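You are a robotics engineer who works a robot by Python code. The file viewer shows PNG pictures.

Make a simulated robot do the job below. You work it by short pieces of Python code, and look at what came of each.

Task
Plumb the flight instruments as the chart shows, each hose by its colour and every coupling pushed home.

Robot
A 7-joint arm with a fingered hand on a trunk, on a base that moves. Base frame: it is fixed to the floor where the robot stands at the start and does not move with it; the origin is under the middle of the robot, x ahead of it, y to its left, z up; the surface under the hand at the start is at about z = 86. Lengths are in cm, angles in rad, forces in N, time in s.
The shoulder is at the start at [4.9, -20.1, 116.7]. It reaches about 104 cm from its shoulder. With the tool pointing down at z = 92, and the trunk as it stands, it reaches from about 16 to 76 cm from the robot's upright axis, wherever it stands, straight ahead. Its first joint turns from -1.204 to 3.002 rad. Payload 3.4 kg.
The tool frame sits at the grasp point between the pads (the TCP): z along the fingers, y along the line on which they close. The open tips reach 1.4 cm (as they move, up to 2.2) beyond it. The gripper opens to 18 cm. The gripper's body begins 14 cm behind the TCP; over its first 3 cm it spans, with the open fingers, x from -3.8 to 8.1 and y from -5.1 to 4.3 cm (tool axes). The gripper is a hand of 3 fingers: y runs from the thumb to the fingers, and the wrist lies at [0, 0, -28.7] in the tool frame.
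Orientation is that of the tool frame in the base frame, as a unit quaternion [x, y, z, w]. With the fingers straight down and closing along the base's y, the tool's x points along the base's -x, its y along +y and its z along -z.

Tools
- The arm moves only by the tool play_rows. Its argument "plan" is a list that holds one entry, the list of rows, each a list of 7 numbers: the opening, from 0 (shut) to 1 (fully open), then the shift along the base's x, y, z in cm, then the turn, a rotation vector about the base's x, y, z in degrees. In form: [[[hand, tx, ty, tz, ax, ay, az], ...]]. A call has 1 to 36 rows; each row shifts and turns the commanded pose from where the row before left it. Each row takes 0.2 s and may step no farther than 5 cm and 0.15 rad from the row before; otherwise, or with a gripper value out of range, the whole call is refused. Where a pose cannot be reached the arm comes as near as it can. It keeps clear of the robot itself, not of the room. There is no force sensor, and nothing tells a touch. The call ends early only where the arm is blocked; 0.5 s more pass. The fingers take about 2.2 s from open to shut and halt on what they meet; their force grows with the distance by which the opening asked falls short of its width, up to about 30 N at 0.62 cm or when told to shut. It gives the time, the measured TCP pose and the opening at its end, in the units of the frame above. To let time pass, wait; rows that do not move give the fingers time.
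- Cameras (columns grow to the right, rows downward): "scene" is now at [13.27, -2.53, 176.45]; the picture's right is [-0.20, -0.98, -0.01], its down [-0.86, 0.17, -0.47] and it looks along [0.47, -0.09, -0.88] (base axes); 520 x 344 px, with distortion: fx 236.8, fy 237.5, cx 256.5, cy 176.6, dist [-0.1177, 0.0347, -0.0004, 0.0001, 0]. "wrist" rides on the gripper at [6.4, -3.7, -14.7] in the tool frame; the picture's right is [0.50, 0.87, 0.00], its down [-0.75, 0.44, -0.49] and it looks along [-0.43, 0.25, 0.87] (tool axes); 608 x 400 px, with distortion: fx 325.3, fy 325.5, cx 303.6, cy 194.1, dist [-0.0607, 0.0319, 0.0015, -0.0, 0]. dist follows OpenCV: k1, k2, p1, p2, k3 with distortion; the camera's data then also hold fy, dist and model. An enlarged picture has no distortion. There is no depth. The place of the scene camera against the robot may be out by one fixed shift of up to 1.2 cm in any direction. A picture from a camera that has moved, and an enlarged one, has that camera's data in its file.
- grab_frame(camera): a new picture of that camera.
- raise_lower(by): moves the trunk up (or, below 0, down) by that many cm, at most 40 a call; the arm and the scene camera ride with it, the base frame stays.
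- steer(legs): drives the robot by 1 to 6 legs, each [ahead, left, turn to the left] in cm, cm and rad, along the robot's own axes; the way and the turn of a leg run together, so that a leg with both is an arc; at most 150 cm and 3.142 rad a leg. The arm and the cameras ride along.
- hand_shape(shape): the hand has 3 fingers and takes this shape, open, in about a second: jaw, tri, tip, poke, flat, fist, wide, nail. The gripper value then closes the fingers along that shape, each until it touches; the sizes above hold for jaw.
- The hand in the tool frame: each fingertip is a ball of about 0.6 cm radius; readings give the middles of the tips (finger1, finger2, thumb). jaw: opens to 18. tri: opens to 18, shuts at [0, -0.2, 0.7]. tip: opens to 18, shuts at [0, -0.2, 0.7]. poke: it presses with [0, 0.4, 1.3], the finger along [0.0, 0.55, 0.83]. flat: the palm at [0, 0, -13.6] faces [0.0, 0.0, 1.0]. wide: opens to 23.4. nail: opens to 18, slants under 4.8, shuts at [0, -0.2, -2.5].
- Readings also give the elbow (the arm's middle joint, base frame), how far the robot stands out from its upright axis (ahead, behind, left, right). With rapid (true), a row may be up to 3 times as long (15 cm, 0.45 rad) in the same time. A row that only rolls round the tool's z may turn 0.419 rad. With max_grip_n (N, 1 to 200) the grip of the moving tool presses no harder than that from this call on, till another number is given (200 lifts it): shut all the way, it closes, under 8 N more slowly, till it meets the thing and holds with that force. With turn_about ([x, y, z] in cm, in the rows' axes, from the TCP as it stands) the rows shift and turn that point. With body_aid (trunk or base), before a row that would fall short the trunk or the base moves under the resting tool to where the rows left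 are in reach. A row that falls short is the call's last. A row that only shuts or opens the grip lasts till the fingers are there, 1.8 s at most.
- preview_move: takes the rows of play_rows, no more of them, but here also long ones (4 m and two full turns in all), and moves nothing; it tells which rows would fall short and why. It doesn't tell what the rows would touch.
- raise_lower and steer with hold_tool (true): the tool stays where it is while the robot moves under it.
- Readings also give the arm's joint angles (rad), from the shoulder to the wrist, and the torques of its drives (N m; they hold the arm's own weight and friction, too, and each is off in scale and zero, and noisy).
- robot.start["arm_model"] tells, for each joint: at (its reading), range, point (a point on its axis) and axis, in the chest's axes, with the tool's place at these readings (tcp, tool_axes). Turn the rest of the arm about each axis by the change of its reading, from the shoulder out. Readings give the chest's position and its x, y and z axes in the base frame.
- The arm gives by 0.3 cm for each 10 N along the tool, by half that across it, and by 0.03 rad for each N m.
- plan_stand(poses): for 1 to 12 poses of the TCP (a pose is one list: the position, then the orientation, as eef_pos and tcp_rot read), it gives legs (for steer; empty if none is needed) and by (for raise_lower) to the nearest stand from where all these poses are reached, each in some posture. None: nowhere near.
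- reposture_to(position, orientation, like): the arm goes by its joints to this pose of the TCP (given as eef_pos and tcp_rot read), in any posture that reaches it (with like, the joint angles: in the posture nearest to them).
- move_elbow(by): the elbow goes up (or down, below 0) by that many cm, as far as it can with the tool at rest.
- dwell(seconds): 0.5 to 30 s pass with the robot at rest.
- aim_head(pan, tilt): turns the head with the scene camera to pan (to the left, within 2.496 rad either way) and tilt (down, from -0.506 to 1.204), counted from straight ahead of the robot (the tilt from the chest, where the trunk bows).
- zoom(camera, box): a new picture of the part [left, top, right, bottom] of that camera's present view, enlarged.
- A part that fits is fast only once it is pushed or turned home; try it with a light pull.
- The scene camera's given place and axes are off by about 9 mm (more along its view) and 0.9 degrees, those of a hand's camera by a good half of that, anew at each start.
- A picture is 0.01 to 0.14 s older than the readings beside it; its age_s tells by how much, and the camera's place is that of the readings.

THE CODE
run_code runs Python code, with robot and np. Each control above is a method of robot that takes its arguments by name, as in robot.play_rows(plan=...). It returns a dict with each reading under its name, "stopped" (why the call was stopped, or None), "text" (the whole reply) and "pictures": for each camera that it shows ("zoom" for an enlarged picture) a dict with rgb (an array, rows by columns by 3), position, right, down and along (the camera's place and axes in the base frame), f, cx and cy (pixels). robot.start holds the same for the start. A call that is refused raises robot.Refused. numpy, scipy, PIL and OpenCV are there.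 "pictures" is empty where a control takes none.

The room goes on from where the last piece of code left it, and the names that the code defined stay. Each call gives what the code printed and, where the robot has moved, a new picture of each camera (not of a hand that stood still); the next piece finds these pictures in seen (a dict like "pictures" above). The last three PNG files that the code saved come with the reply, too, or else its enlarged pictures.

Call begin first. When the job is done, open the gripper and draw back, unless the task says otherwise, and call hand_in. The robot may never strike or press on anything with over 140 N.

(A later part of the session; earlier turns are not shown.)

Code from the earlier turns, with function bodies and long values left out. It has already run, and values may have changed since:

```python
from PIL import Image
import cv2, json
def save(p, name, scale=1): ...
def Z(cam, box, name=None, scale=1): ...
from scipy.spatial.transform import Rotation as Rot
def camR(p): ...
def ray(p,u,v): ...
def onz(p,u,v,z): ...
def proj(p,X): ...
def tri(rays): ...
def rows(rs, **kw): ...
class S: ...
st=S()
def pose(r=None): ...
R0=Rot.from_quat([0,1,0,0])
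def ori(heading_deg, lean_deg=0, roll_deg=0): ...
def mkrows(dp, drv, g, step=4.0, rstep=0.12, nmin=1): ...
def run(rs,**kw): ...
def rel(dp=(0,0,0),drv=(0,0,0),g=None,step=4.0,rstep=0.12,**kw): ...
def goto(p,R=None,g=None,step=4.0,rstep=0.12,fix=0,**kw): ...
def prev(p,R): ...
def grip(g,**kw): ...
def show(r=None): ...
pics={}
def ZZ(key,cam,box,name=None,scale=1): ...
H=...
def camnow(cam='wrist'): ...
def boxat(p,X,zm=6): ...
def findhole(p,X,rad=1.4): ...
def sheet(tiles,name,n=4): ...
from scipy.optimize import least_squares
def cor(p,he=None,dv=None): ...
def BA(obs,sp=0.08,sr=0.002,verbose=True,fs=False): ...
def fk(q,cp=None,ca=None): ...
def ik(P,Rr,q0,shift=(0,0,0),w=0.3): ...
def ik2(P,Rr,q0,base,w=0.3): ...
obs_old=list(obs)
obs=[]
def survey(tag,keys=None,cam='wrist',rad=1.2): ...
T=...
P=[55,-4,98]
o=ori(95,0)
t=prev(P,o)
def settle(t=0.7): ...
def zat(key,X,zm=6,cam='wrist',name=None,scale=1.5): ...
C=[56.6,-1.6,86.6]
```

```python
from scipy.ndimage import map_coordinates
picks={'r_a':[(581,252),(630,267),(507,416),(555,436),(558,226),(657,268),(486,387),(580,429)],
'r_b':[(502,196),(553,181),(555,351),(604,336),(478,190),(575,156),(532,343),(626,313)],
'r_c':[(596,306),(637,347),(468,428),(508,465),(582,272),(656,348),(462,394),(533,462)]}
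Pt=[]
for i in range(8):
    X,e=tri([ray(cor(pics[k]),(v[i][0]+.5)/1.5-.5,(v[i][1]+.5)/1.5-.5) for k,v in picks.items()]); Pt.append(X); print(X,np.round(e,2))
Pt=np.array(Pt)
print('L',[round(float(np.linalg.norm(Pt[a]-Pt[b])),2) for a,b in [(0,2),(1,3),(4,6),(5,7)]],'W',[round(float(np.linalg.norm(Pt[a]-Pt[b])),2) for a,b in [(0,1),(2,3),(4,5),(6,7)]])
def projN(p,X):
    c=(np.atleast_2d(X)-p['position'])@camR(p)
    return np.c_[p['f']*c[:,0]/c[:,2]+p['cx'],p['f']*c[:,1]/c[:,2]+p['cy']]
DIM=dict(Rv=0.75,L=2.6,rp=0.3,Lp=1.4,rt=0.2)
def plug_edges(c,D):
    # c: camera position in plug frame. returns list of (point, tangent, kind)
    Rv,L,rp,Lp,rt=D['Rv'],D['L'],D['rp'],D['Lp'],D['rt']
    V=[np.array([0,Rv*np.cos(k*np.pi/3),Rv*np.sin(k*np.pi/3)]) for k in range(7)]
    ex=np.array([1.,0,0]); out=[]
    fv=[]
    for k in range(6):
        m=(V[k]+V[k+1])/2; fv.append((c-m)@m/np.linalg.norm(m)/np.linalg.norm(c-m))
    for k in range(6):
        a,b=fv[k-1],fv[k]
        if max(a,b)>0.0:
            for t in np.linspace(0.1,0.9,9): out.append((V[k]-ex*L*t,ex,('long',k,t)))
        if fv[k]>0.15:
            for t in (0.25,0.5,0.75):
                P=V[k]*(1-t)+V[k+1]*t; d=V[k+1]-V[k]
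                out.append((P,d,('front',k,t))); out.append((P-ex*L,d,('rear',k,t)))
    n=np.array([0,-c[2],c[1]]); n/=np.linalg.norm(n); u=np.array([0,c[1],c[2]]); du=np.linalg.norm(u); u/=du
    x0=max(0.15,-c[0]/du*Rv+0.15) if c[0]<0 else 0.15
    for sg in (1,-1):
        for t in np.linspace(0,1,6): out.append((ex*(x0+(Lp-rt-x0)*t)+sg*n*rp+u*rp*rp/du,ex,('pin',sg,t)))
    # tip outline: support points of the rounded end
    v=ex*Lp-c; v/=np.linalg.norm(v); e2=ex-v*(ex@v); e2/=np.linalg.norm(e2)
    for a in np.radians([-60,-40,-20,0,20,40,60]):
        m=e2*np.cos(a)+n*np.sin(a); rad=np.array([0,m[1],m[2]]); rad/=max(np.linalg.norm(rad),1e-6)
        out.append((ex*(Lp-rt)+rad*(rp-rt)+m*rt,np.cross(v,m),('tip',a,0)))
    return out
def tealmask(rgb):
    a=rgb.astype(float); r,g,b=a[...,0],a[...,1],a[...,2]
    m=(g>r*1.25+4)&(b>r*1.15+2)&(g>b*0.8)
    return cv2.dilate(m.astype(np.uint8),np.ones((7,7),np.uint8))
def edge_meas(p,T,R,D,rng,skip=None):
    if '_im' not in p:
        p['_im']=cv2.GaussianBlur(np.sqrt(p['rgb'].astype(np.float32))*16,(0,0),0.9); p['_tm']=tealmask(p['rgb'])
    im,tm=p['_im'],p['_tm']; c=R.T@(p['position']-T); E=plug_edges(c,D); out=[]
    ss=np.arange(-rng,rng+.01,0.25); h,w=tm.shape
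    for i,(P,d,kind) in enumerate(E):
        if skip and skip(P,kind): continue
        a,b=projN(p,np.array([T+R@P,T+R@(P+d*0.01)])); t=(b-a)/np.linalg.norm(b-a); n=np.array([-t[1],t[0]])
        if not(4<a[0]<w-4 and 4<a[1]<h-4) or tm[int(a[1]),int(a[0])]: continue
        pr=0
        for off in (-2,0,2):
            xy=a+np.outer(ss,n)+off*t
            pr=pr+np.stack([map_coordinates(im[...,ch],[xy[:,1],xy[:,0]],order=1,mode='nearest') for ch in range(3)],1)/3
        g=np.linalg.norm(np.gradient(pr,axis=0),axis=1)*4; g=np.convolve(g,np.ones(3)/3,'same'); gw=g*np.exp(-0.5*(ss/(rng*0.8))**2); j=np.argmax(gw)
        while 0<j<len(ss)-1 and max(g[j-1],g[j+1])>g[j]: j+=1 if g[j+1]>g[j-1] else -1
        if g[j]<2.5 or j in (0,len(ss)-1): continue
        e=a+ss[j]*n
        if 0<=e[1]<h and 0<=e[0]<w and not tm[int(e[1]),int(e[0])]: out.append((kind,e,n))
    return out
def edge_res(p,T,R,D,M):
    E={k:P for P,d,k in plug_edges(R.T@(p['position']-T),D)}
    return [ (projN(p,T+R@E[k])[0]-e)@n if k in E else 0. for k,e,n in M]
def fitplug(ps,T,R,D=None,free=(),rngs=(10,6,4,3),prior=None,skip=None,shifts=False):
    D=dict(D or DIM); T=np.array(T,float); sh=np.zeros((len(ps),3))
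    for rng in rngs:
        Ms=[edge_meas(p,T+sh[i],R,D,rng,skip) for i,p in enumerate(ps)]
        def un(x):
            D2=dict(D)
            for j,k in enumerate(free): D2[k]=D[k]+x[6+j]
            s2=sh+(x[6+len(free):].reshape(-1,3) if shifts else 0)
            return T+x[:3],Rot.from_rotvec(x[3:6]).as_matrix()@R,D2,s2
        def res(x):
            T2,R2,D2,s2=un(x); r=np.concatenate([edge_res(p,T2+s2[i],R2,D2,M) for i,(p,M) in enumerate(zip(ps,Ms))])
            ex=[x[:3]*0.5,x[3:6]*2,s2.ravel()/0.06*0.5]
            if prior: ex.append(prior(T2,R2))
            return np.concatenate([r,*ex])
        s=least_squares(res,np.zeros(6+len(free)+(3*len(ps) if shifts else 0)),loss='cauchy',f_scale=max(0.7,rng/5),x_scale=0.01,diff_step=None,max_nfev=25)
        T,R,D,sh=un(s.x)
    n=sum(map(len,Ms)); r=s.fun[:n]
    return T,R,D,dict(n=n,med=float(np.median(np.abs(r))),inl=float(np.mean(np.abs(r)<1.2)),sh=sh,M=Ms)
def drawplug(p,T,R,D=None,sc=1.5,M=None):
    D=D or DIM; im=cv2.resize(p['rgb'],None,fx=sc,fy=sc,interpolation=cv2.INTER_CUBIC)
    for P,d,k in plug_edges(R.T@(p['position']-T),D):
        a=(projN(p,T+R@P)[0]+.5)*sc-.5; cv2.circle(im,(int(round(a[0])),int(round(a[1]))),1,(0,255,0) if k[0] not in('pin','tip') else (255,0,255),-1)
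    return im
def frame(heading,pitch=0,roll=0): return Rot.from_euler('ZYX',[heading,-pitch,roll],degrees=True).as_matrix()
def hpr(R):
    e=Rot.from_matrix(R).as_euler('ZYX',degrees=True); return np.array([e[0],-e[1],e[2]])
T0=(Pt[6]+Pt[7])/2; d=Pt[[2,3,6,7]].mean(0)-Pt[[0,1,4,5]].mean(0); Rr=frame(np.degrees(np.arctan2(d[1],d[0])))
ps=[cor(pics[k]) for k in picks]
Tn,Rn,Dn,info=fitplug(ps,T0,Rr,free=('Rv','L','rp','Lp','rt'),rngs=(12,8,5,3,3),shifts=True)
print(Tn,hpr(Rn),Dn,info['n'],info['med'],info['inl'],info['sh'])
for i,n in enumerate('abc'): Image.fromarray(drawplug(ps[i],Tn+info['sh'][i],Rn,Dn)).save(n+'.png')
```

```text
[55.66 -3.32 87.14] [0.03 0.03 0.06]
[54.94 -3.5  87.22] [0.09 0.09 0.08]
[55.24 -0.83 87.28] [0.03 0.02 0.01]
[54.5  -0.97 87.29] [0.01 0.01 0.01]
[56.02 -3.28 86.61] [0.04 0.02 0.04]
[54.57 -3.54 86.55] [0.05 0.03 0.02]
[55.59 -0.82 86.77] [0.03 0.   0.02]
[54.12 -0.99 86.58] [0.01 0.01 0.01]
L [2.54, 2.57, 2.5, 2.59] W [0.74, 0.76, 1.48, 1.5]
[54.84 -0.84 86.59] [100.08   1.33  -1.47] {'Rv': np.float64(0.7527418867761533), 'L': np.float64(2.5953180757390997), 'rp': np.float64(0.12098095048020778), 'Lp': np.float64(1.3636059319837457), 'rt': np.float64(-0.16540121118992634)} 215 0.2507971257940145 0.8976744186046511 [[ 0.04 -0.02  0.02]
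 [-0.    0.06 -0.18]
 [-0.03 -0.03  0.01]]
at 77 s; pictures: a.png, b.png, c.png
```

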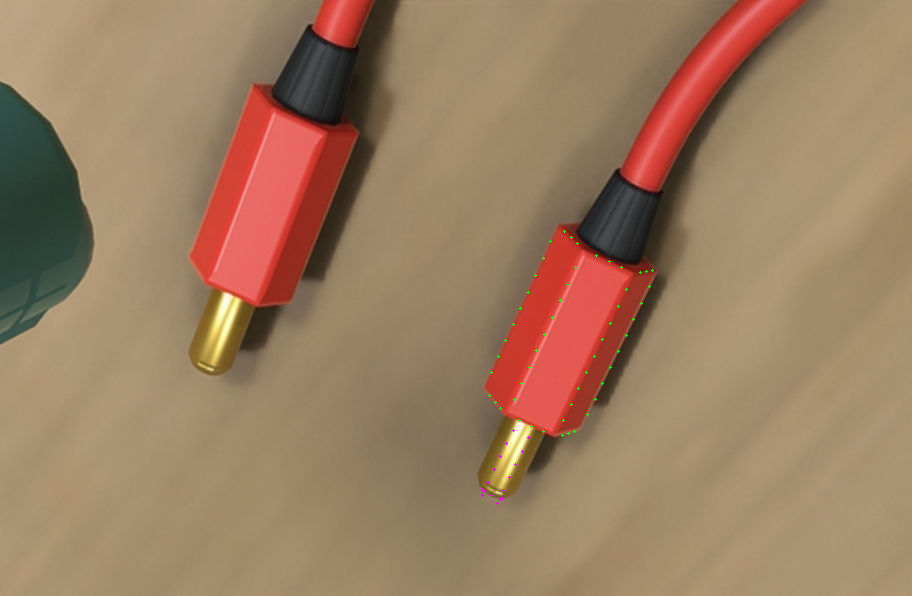

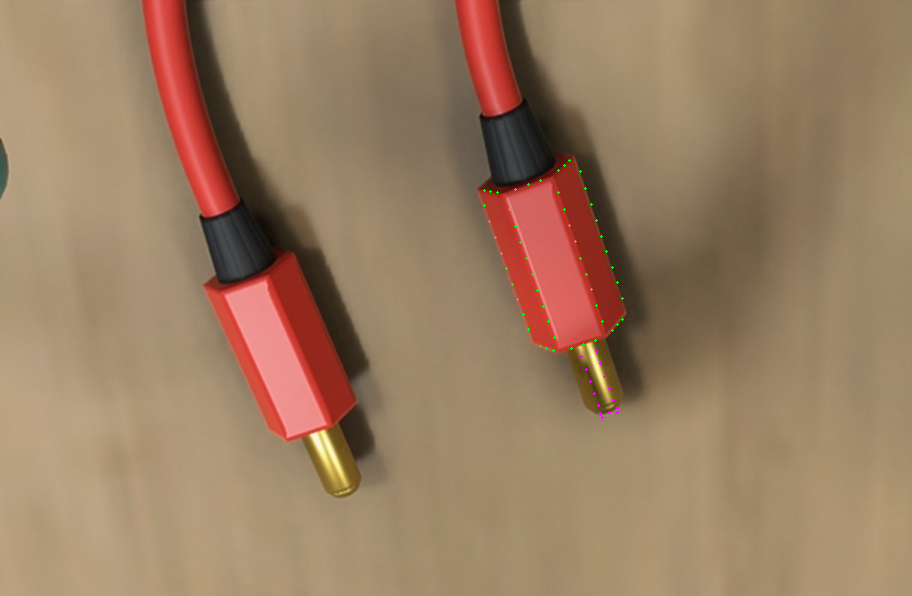

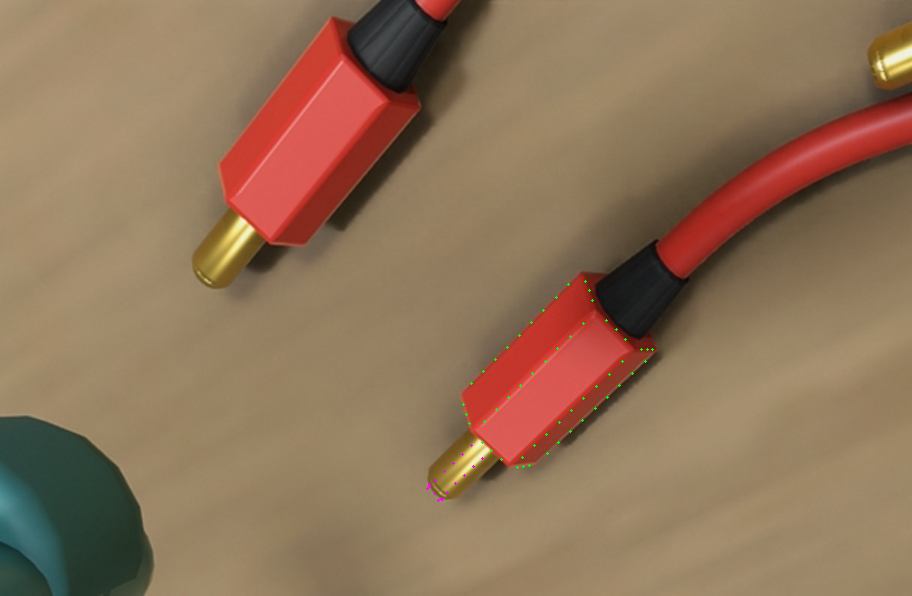

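```python
HD=-5.0; nH=np.array([np.cos(np.radians(HD)),np.sin(np.radians(HD)),0]); lH=np.array([-nH[1],nH[0],0]); ez=np.array([0,0,1.])
def onplane(p,u,v,P0,n):
    o,d=ray(p,u,v); return o+d*((P0-o)@n)/(d@n)
for o in (obs_old+obs)[::3]:
    q=cor(o['p']); a,b,an=o['ell']; pts=cv2.ellipse2Poly((int(o['uv'][0]*100),int(o['uv'][1]*100)),(int(a*50),int(b*50)),int(round(an)),0,360,10)/100
    X=np.array([onplane(q,u,v,H[o['k']],nH) for u,v in pts]); print(o['tag'],o['k'],round(np.ptp(X@lH),3),round(np.ptp(X[:,2]),3))
goto([52,-3,100],ori(60,0),g=0.125); grip(0.125); settle(); show()
def totool(p):
    q=dict(p); P,R=p['tcp']; Rm=R.as_matrix()
    q['position']=Rm.T@(p['position']-P)
    for k in ('right','down','along'): q[k]=Rm.T@p[k]
    return q
pf=ZZ('fing','wrist',[200,100,410,238],'a.png',1.5); qf=totool(cor(pf)); print(qf['position'],qf['along'])
im=cv2.resize(pf['rgb'],None,fx=1.5,fy=1.5,interpolation=cv2.INTER_CUBIC)
for t in st.last['fingertips']:
    a=(projN(qf,np.array(t))[0]+.5)*1.5-.5; cv2.circle(im,(int(a[0]),int(a[1])),int(0.6*qf['f']*1.5/np.linalg.norm(t-qf['position'])),(255,0,0),1)
# grid in the thumb's plane (x=0)
for y in np.arange(-5,0.1,1):
    a=(projN(qf,np.array([[0,y,-4],[0,y,2]]))+.5)*1.5-.5; cv2.line(im,tuple(map(int,a[0])),tuple(map(int,a[1])),(255,255,0),1)
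for z in np.arange(-4,2.1,1):
    a=(projN(qf,np.array([[0,-5,z],[0,0,z]]))+.5)*1.5-.5; cv2.line(im,tuple(map(int,a[0])),tuple(map(int,a[1])),(255,255,0) if z else (255,255,255),1)
Image.fromarray(im).save('a.png')
ps_=zat('fing_s',pose()[0]+[0,0,2],6,'scene','b.png',2)
```

```text
v1 ph 0.699 0.707
v3 aIN 0.732 0.723
v4 sS 0.735 0.722
v5 sS 0.731 0.714
v6 ph 0.562 0.618
v6 sS 0.716 0.707
v7 sP 0.729 0.714
v8 aIN 0.715 0.701
v9 aOUT 0.732 0.711
u1 ph 0.705 0.684
u2 aIN 0.736 0.717
u4 aIN 0.732 0.714
t 80.1 p [51.76 -2.95 99.95] head/roll/lean [60.16 -0.18 -0.37] w 2.08 tips [[1.53, 0.88, 0.78], [-1.42, 0.88, 0.74], [-0.04, -1.72, 0.78]] q [-0.616, 1.81, 0.963, 2.026, -1.314, 1.703, 1.573]
[  6.86  -4.03 -15.69] [-0.43  0.24  0.87]
at 80 s; pictures: scene, wrist, a.png, b.png
```

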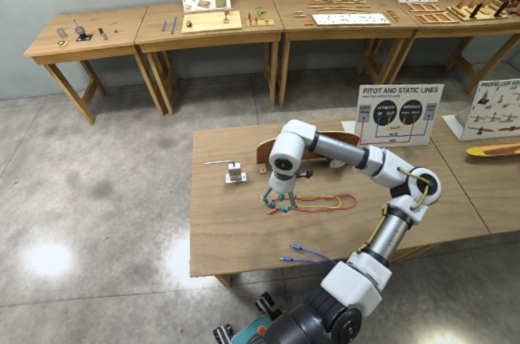

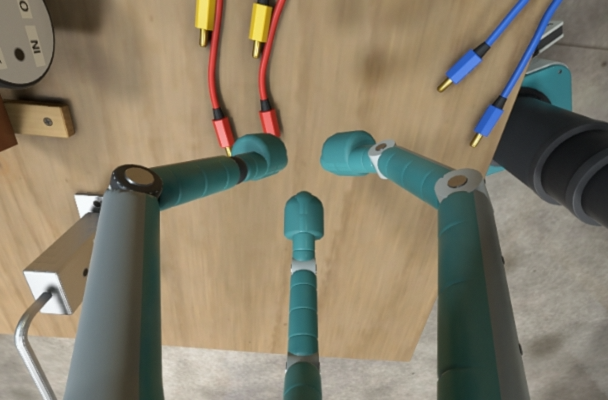

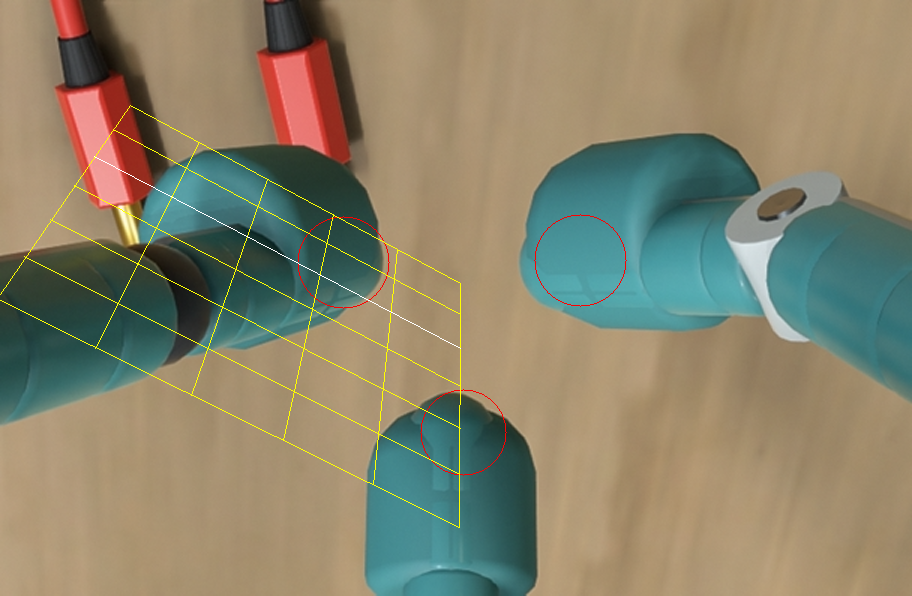

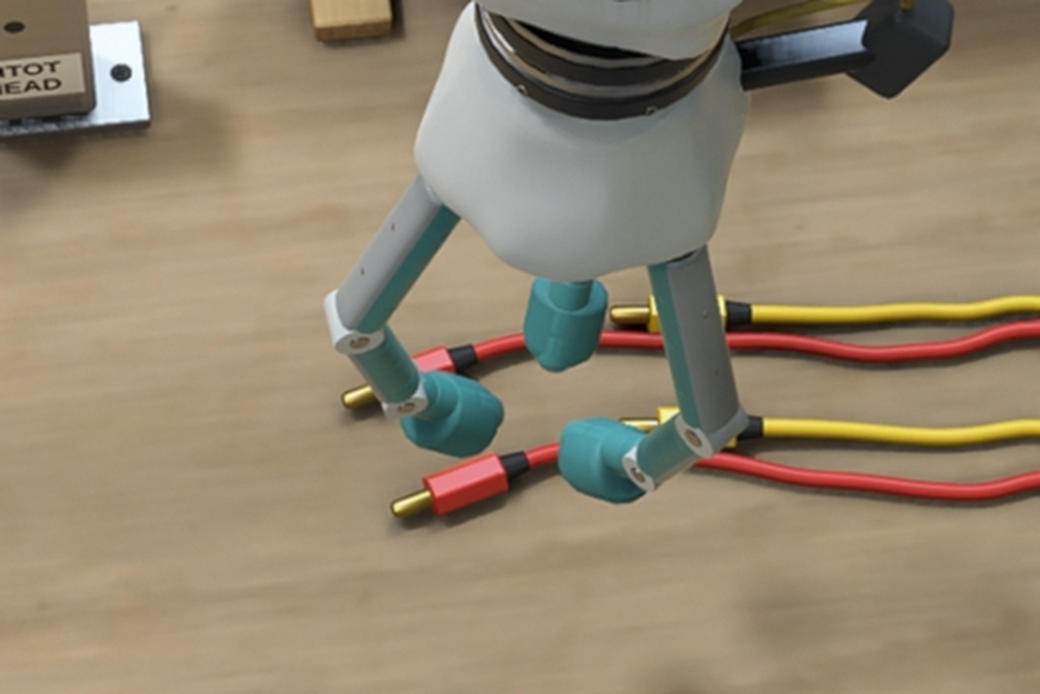

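```python
DIM=dict(Rv=0.75,L=2.6,rp=0.3,Lp=1.4,rt=0.2)
_em=edge_meas
def edge_meas2(p,T,R,D,rng,skip=None):
    if rng>4: return _em(p,T,R,D,rng,lambda P,k:(k[0] in('pin','tip')) or (skip and skip(P,k)))
    return _em(p,T,R,D,rng,skip)
edge_meas=edge_meas2
T_,R_,D_,info=fitplug(ps,Tn,Rn,free=('rp','Lp','rt'),rngs=(6,5,3,3),shifts=True); print(T_,hpr(R_),D_,info['med'],info['inl'])
def fixto(P,R,n=2,tol=0.06,t=0.6,**kw):
    for i in range(n+1):
        p0,Rc=pose()
        if i and np.linalg.norm(P-p0)<tol and (R*Rc.inv()).magnitude()<0.006: break
        r=goto(P,R,**kw); settle(t)
        if r['stopped']: break
def grasp_pose(T,R,cx=-1.9,cy=0.33,dyaw=7,z=87.45):
    h=hpr(R)[0]; F=frame(h); P=T+F@np.array([cx,cy,0]); P[2]=z
    return P,ori(h+dyaw)
ZP=86.62
flat=lambda T,R: np.array([(T[2]-ZP)/0.05,hpr(R)[1]/2])
P,o=grasp_pose(Tn,Rn); grip(0.2)
goto(P+[0,0,6],o); fixto(P+[0,0,2.5],o,1); show()
p=zat('g',Tn-Rn[:,0]*1.3,4.5); q=cor(p)
T_,R_,_,info=fitplug([q],Tn,Rn,rngs=(20,12,8,5,3),prior=flat); print(T_,hpr(R_),info['n'],info['med'],info['inl'])
Image.fromarray(drawplug(q,T_,R_)).save('a.png')
```

```text
[54.85 -0.89 86.67] [100.08  -0.03  -1.51] {'Rv': 0.75, 'L': 2.6, 'rp': np.float64(1.0630424296841714), 'Lp': np.float64(1.598810826443782), 'rt': np.float64(1.6401304161677368)} 0.24039250131176174 0.9207317073170732
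t 85.3 p [54.85 -2.73 89.92] head/roll/lean [106.99   0.07   0.09] w 3.42 tips [[2.09, 1.34, 0.86], [-2.15, 1.21, 0.65], [0.01, -2.38, 0.78]] q [-0.812, 1.813, 0.89, 1.988, -1.454, 1.48, 0.707]
[54.81 -0.93 86.62] [99.89  0.28 -1.49] 73 0.4233418647699725 0.7671232876712328
at 85 s; pictures: scene, wrist, a.png
```

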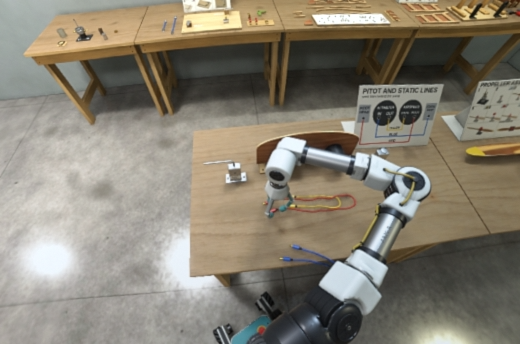

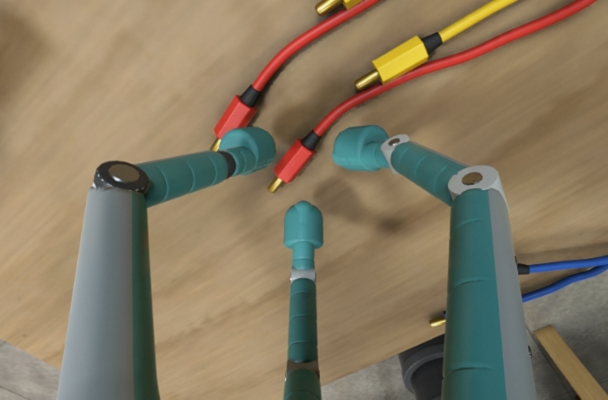

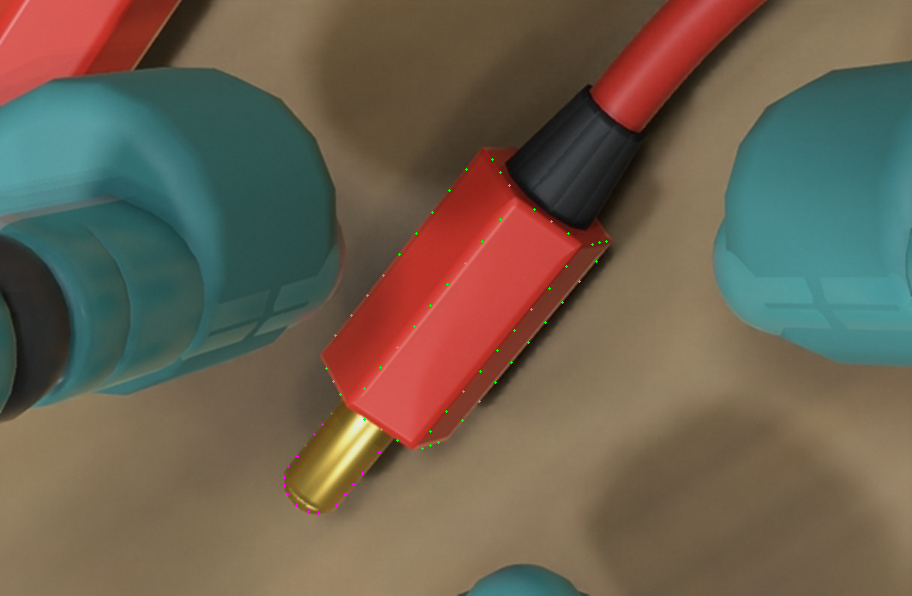

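```python
Tg,Rg=T_,R_
P,o=grasp_pose(Tg,Rg)
fixto(P+[0,0,0.8],o,1,step=1); fixto(P,o,1,step=0.5); show(); print(st.last['joint torques'])
p=zat('g0',Tg-Rg[:,0]*1.5,4.0,name='a.png')
grip(0.0,max_grip_n=8); settle(); show()
p=zat('g1',Tg-Rg[:,0]*1.5,4.0,name='b.png')
p=zat('g1s',Tg-Rg[:,0]*1.5+[0,0,1],6,'scene',name='c.png',scale=2)
```

```text
t 90.7 p [54.78 -2.87 87.56] head/roll/lean [107.09  -0.16  -0.02] w 3.49 tips [[2.14, 1.2, 0.69], [-2.15, 1.21, 0.65], [0.01, -2.38, 0.78]] q [-0.864, 1.819, 0.857, 1.988, -1.496, 1.408, 0.712]
[11.71, 7.88, 10.16, 0.18, 0.54, 0.13, 0.18]
t 92.5 p [54.76 -2.9  87.6 ] head/roll/lean [107.09  -0.16  -0.02] w 1.45 tips [[0.95, 0.71, 0.59], [-0.7, 0.82, 0.59], [0.02, -1.33, 0.69]] q [-0.862, 1.819, 0.857, 1.99, -1.496, 1.41, 0.714]
at 92 s; pictures: scene, wrist, a.png, b.png, c.png
```

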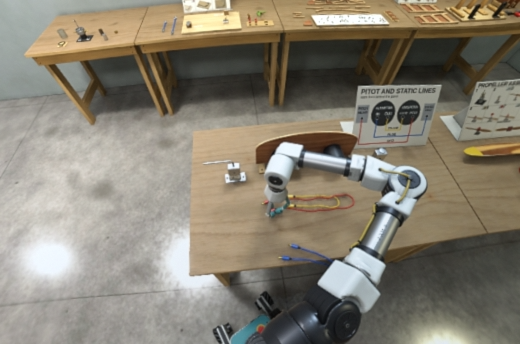

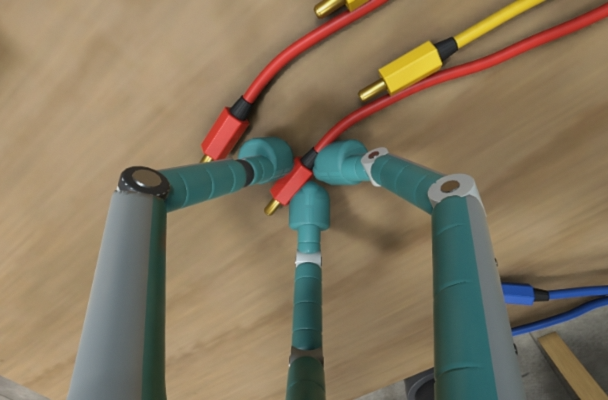

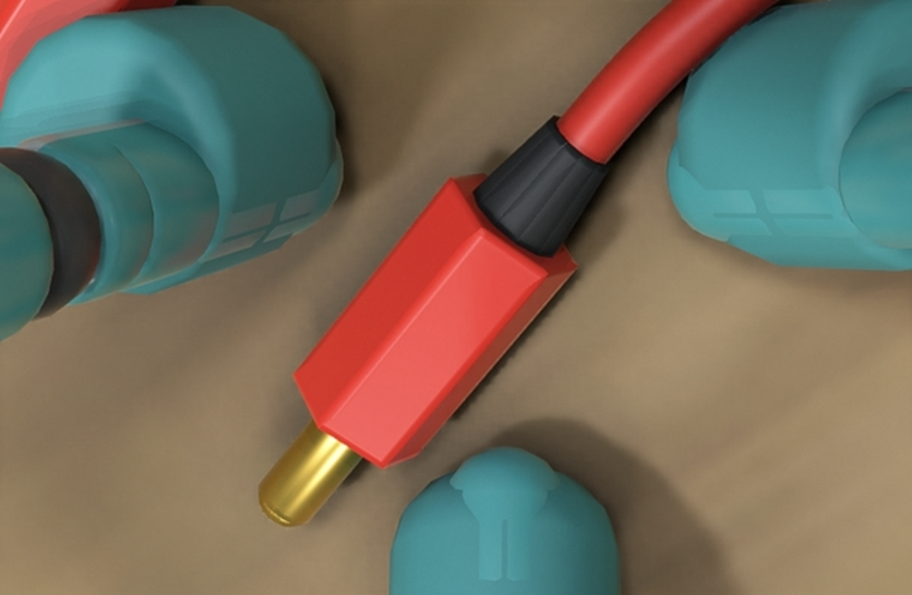

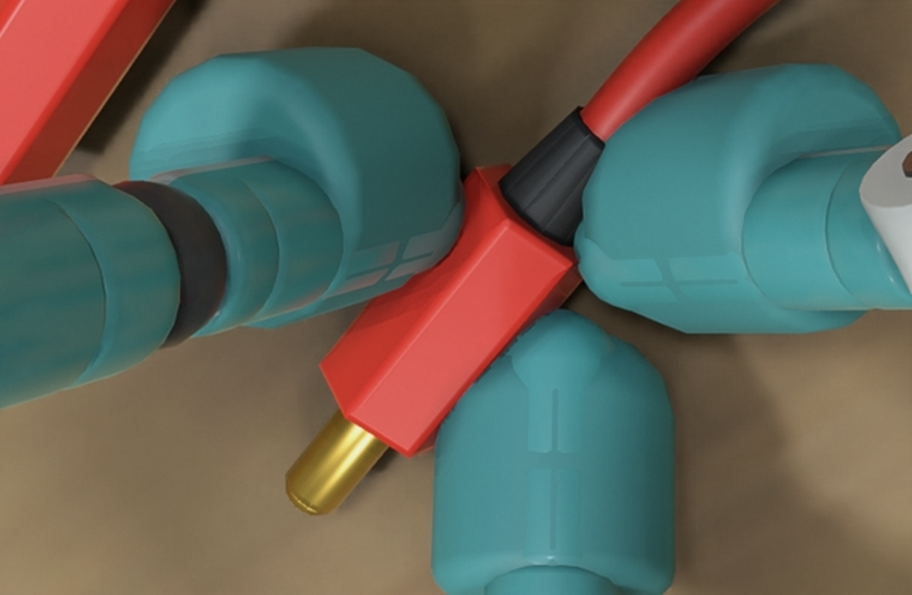

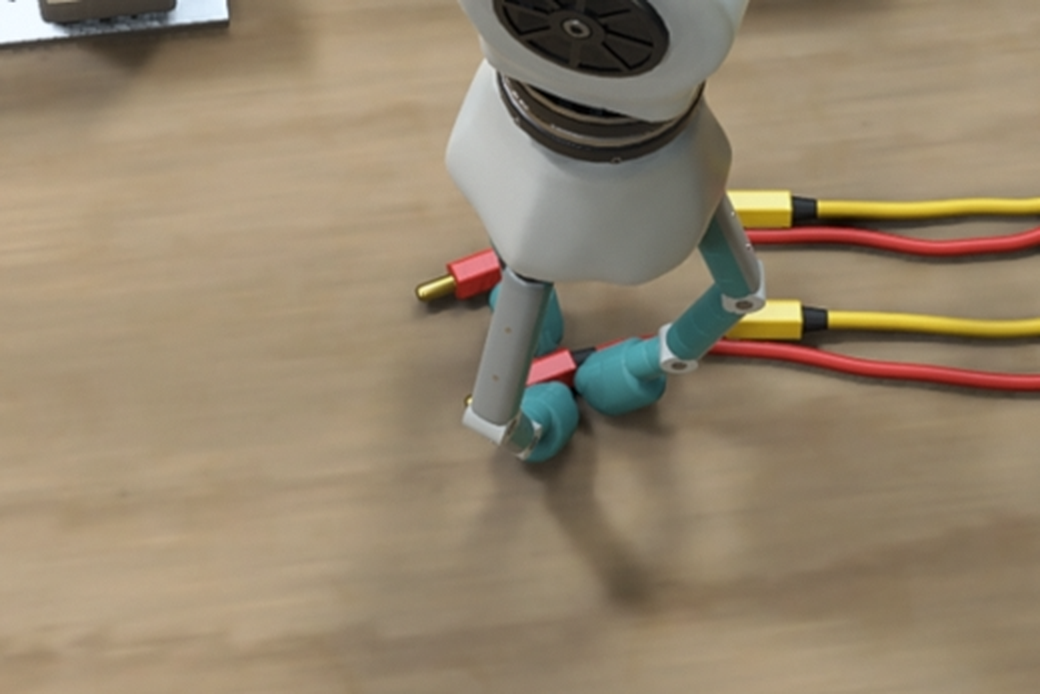

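```python
def inhand(T0,R0_,name='a.png',rngs=(20,12,8,5,3,3),zm=4.5,prior=None,quiet=False):
    P,Rw=pose(); Rm=Rw.as_matrix()
    p=zat('ih',P+Rm@(T0-R0_[:,0]*0.8),zm); q=totool(cor(p))
    T,R,_,info=fitplug([q],T0,R0_,rngs=rngs,prior=prior)
    if name: Image.fromarray(drawplug(q,T,R)).save(name)
    if not quiet:
        print('inhand T',T,'hpr',hpr(R0.as_matrix()@R),'n',info['n'],'med %.2f inl %.2f'%(info['med'],info['inl']),'| tips in plug frame',np.array([R.T@(np.array(t)-T) for t in st.last['fingertips']]).round(2).tolist())
    return T,R
P,Rw=pose(); Ti=Rw.inv().apply(Tg-P); Ri=Rw.inv().as_matrix()@Rg
print(Ti,hpr(R0.as_matrix()@Ri))
Ti,Ri=inhand(Ti,Ri,'a.png',rngs=(30,20,12,8,5,3,3))
grip(0.0,max_grip_n=15); settle(); show()
Ti,Ri=inhand(Ti,Ri,'b.png')
rel([0,0,3],step=0.8); settle(); show()
Ti,Ri=inhand(Ti,Ri,'c.png')
```

```text
[-1.87 -0.62  0.98] [-7.2   0.29 -1.33]
inhand T [-1.88 -0.49  1.11] hpr [-6.96  1.57 -2.55] n 50 med 0.25 inl 0.90 | tips in plug frame [[-2.94, 0.82, 0.64], [-1.32, 1.13, 0.61], [-1.78, -1.09, 0.42]]
t 93.4 p [54.76 -2.9  87.6 ] head/roll/lean [107.09  -0.16  -0.02] w 1.46 tips [[0.95, 0.71, 0.59], [-0.7, 0.82, 0.59], [0.02, -1.33, 0.69]] q [-0.862, 1.819, 0.857, 1.99, -1.496, 1.41, 0.714]
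inhand T [-1.88 -0.49  1.12] hpr [-6.95  1.61 -2.61] n 51 med 0.25 inl 0.90 | tips in plug frame [[-2.94, 0.82, 0.65], [-1.32, 1.13, 0.62], [-1.78, -1.08, 0.43]]
t 95.6 p [54.74 -3.06 90.59] head/roll/lean [106.67   0.25  -0.04] w 1.26 tips [[0.3, 0.64, 0.4], [-0.6, 0.68, 0.58], [-0.01, -1.03, 0.6]] q [-0.805, 1.822, 0.871, 1.981, -1.45, 1.477, 0.71]
inhand T [-2.1  -0.63  0.64] hpr [-6.83 12.75 -1.27] n 36 med 0.35 inl 0.83 | tips in plug frame [[-2.42, 0.95, 0.81], [-1.59, 1.11, 0.44], [-1.97, -0.66, 0.47]]
at 96 s; pictures: scene, wrist, a.png, b.png, c.png
```

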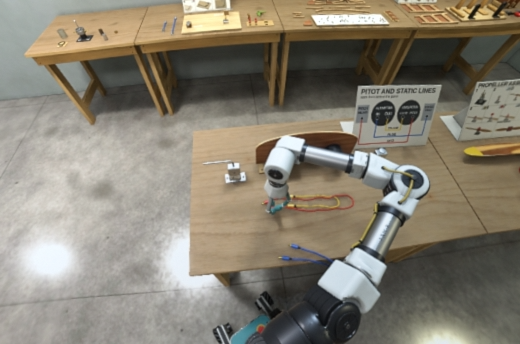

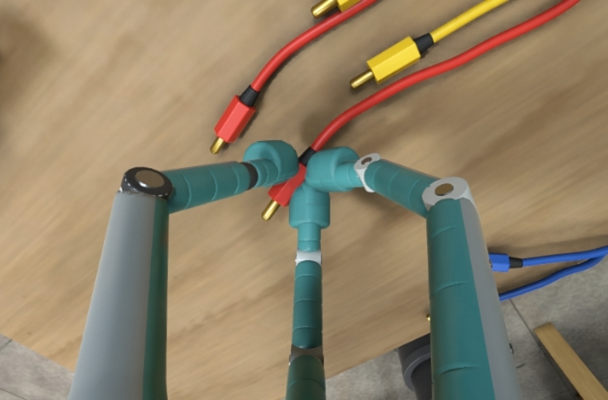

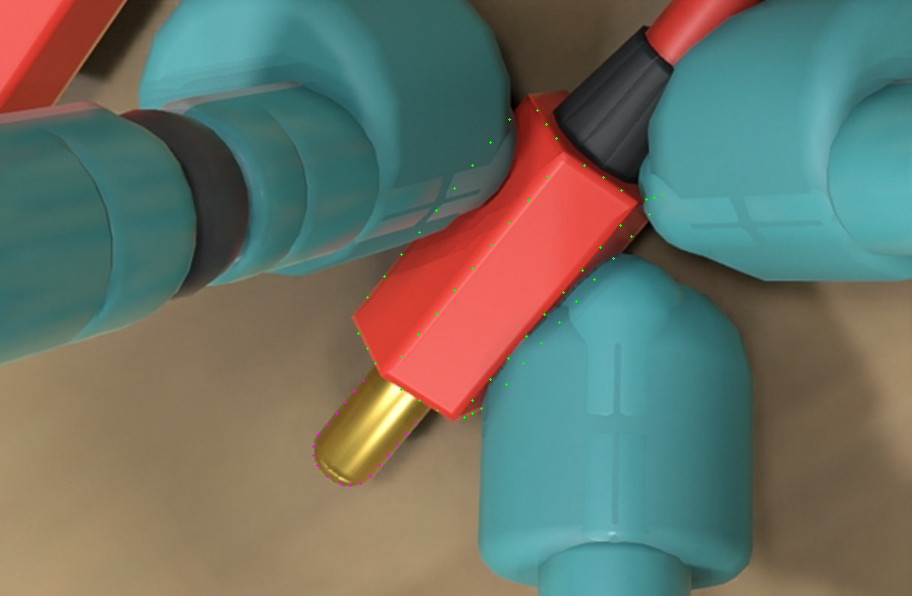

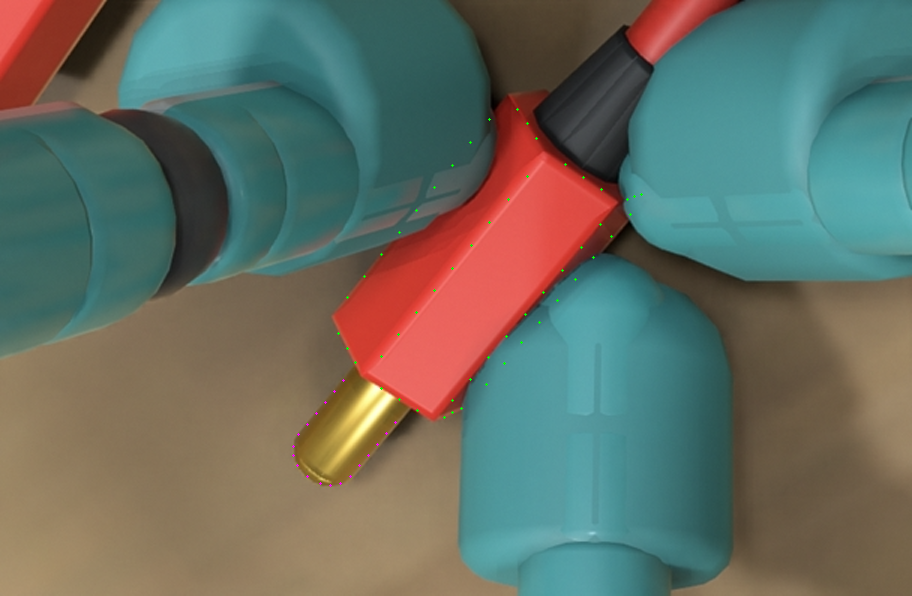

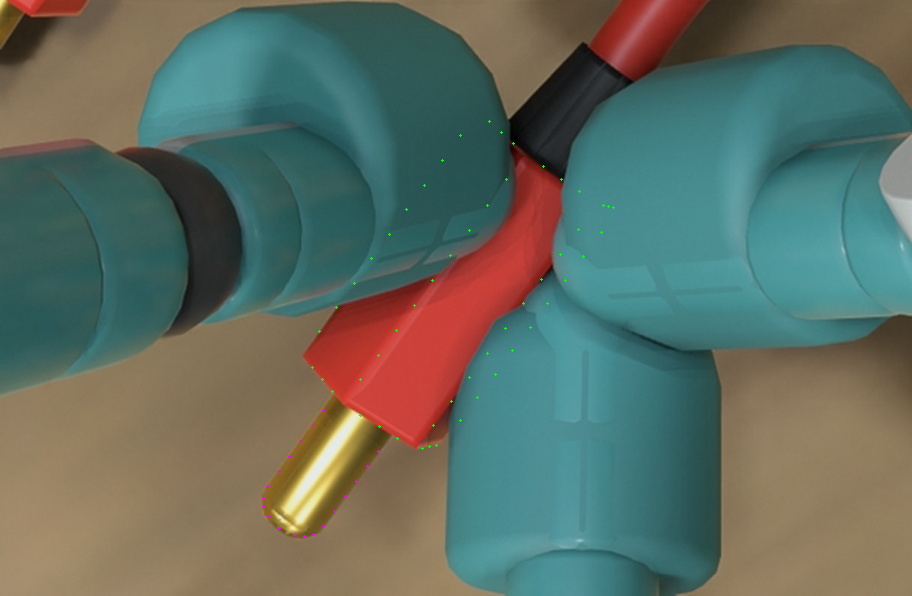

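```python
p0,Rc=pose()
goto([53,-1.5,89.0],ori(104),step=1.0)
goto([49,4,89.0],ori(97),step=1.5); settle(); show()
goto([49,4,87.75],ori(97),step=0.5); settle(); show()
grip(0.2); settle(); rel([0,0,8],step=2); grip(0.4); settle(); show()
```

```text
t 99.0 p [49.18  4.   88.89] head/roll/lean [97.06  0.1  -0.24] w 1.3 tips [[0.3, 0.64, 0.4], [-0.63, 0.68, 0.51], [0.01, -1.12, 0.59]] q [-0.841, 1.998, 0.848, 2.131, -1.433, 1.337, 1.157]
t 100.8 p [48.87  4.05 87.91] head/roll/lean [97.06 -0.25  0.07] w 1.35 tips [[0.3, 0.64, 0.4], [-0.53, 0.78, 0.54], [0.0, -1.02, 0.52]] q [-0.853, 1.993, 0.834, 2.142, -1.454, 1.311, 1.162]
t 105.9 p [48.85  3.91 95.89] head/roll/lean [97.13 -0.17  0.15] w 7.15 tips [[3.65, 2.09, 0.71], [-3.66, 2.09, 0.81], [0.0, -4.19, 0.74]] q [-0.733, 1.977, 0.913, 2.124, -1.321, 1.466, 1.129]
at 106 s; pictures: scene, wrist
```

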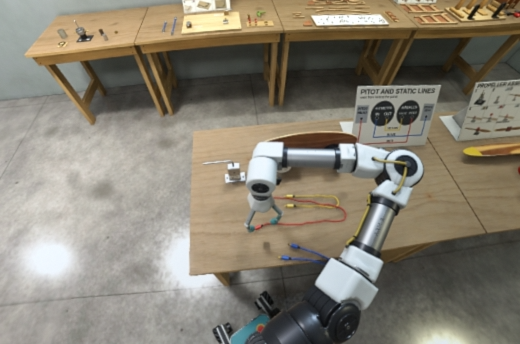

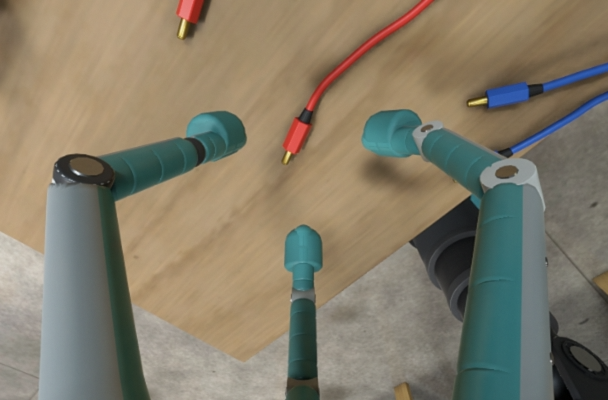

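```python
ZP=86.6
def locate(front,rear,name='a.png',zm=5,pic=None,z=None):
    p0=cor(pic or camnow()); A=onz(p0,*front,z or ZP); B=onz(p0,*rear,z or ZP); d=A-B
    R=frame(np.degrees(np.arctan2(d[1],d[0]))); T=(A+B)/2+R[:,0]*1.3
    return refit(T,R,name,zm,(30,20,12,8,5,3))
def refit(T,R,name='a.png',zm=5,rngs=(20,12,8,5,3),prior=None):
    q=cor(zat('g',T-R[:,0]*1.0,zm))
    T,R,_,info=fitplug([q],T,R,rngs=rngs,prior=prior or flat); print('plug',T,hpr(R),info['n'],'med %.2f inl %.2f'%(info['med'],info['inl']))
    if name: Image.fromarray(drawplug(q,T,R)).save(name)
    return T,R
Tg,Rg=locate((290,149),(303,122))
def oriG(h,lean=50,roll=0): return ori(h,lean,roll)*Rot.from_euler('z',-90,degrees=True)
def graspG(T,R,lean=50,xl=-2.1,zl=-0.05,r=1.33):
    h=hpr(R)[0]; F=frame(h); th=np.radians(lean); u=np.array([np.cos(th),0,np.sin(th)]); zt=np.array([np.sin(th),0,-np.cos(th)])
    T=np.array([T[0],T[1],ZP])
    return T+F@(np.array([xl,0,zl])+0.5*r*u-0.7*zt),oriG(h,lean)
P,o=graspG(Tg,Rg); print(P,o.as_matrix())
print(prev(P+[0,0,8],o))
b=st.last['robot x, y, heading']; print(b)
qq=np.array(st.last['joint angles']); qq[6]-=1.6
print(ik2(P,o,qq,b))
for k in H:
    print(k,ik2(H[k]-nH*2.2+[0,0,0.9],oriG(-5),np.array([-0.6,1.96,1.0,2.2,-1.5,1.5,1.5]),b))
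```

```text
plug [48.67  6.07 86.63] [102.97   1.1   -1.67] 73 med 0.27 inl 0.93
[49.17  3.92 87.51] [[ 0.97  0.14 -0.17]
 [ 0.22 -0.63  0.75]
 [-0.   -0.77 -0.64]]
every row is in reach
fingertips at the last pose, as now bent (base frame): [[52.9, 4.0, 93.4], [45.8, 2.5, 93.4], [48.5, 7.2, 98.3]]
[1.66, 12.25, 0.402]
(array([-0.36,  1.21,  0.31,  1.9 , -1.09,  1.25, -1.36]), np.float64(0.0006984119242740903), np.float64(0.6129228319704119), array([ 25.47, -38.85, 103.9 ]))
ph (array([-0.86,  2.36,  0.83,  2.1 , -2.24,  1.31,  1.93]), np.float64(0.013841402010791294), np.float64(0.2084163474024563), array([ 46.89, -18.01, 131.53]))
aIN (array([-0.04,  1.86,  0.01,  2.28, -2.36,  1.11,  1.56]), np.float64(0.010444942361965373), np.float64(0.23352563393192138), array([ 32.74, -36.4 , 127.11]))
aOUT (array([-0.49,  1.29,  0.73,  2.28, -2.4 ,  1.34,  1.01]), np.float64(0.010353357848717194), np.float64(0.23302194180525504), array([ 26.09, -39.94, 108.14]))
sS (array([-0.5 ,  0.79,  1.16,  2.02, -2.17,  1.27,  0.14]), np.float64(0.0021670515760857825), np.float64(0.4942553191059633), array([ 13.45, -36.46,  95.37]))
sP (array([-0.5 ,  0.77,  1.22,  1.94, -2.13,  1.26,  0.02]), np.float64(0.0015781595043561458), np.float64(0.5753349496444784), array([ 12.91, -36.1 ,  94.84]))
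sv (array([-0.47,  0.83,  1.42,  1.4 , -1.93,  1.26, -0.52]), np.float64(0.00073051602334199), np.float64(0.6772909454809399), array([ 14.6 , -37.27,  96.64]))
at 106 s; pictures: scene, wrist, a.png
```

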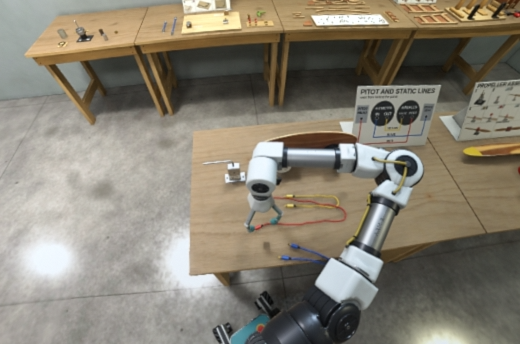

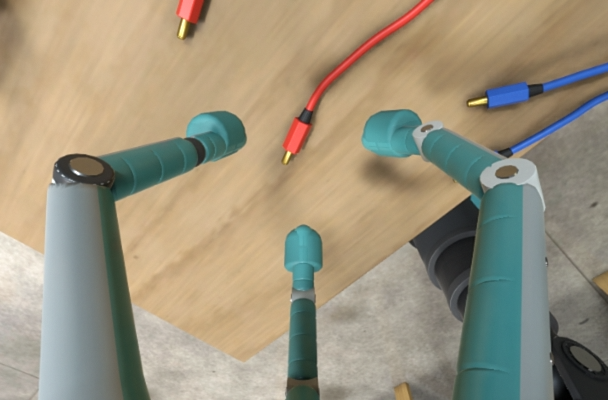

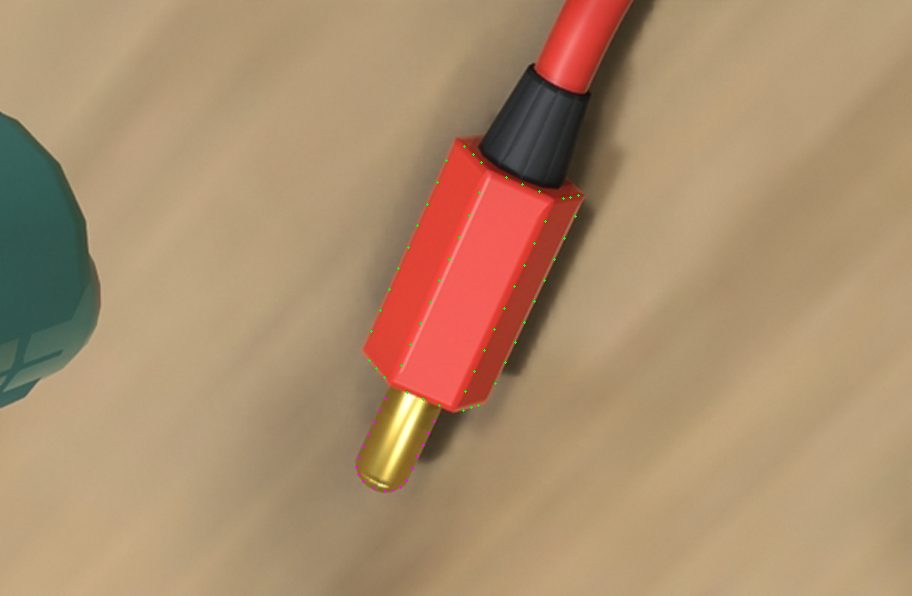

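```python
def show(r=None):
    r=r or st.last; p,R=pose(r); M=R.as_matrix()
    u=-M[:,1]; z=M[:,2]; l=np.cross(z,u); l*=np.sign(np.cross(ez,z)@l) if abs(z[2])<0.98 else 1
    print('t',r['t'],'p',p,'zt head %.1f lean %.1f side %.1f'%(np.degrees(np.arctan2(z[1],z[0])),np.degrees(np.arccos(-z[2])),np.degrees(np.arcsin(l[2]))),'w',r['grip_width'],'tips',r['fingertips'],'q',r['joint angles'],'elbow',r['elbow'])
grip(0.17)
goto(P+[0,0,9],o); settle(); show()
fixto(P+[0,0,2.5],o,1,step=2); show()
Tg,Rg=refit(Tg,Rg,'a.png',4)
p=zat('s',pose()[0]+[0,-5,3],3.5,'scene','b.png',2)
```

```text
t 111.9 p [49.12  3.99 96.48] zt head 103.0 lean 49.8 side 0.3 w 3.1 tips [[1.88, 0.99, 0.77], [-1.86, 1.17, 0.76], [-0.03, -2.16, 0.72]] q [-0.653, 1.367, 0.693, 1.986, -0.923, 1.23, -1.258] elbow [26.92, -40.29, 110.96]
t 115.2 p [49.1   3.96 90.02] zt head 102.9 lean 50.1 side -0.3 w 3.1 tips [[1.88, 0.99, 0.77], [-1.86, 1.17, 0.76], [-0.03, -2.16, 0.72]] q [-0.728, 1.363, 0.588, 1.967, -0.93, 1.112, -1.408] elbow [26.05, -40.26, 110.38]
plug [48.48  6.68 86.02] [ 99.83   7.21 -12.89] 48 med 0.26 inl 0.71
at 115 s; pictures: scene, wrist, a.png, b.png
```

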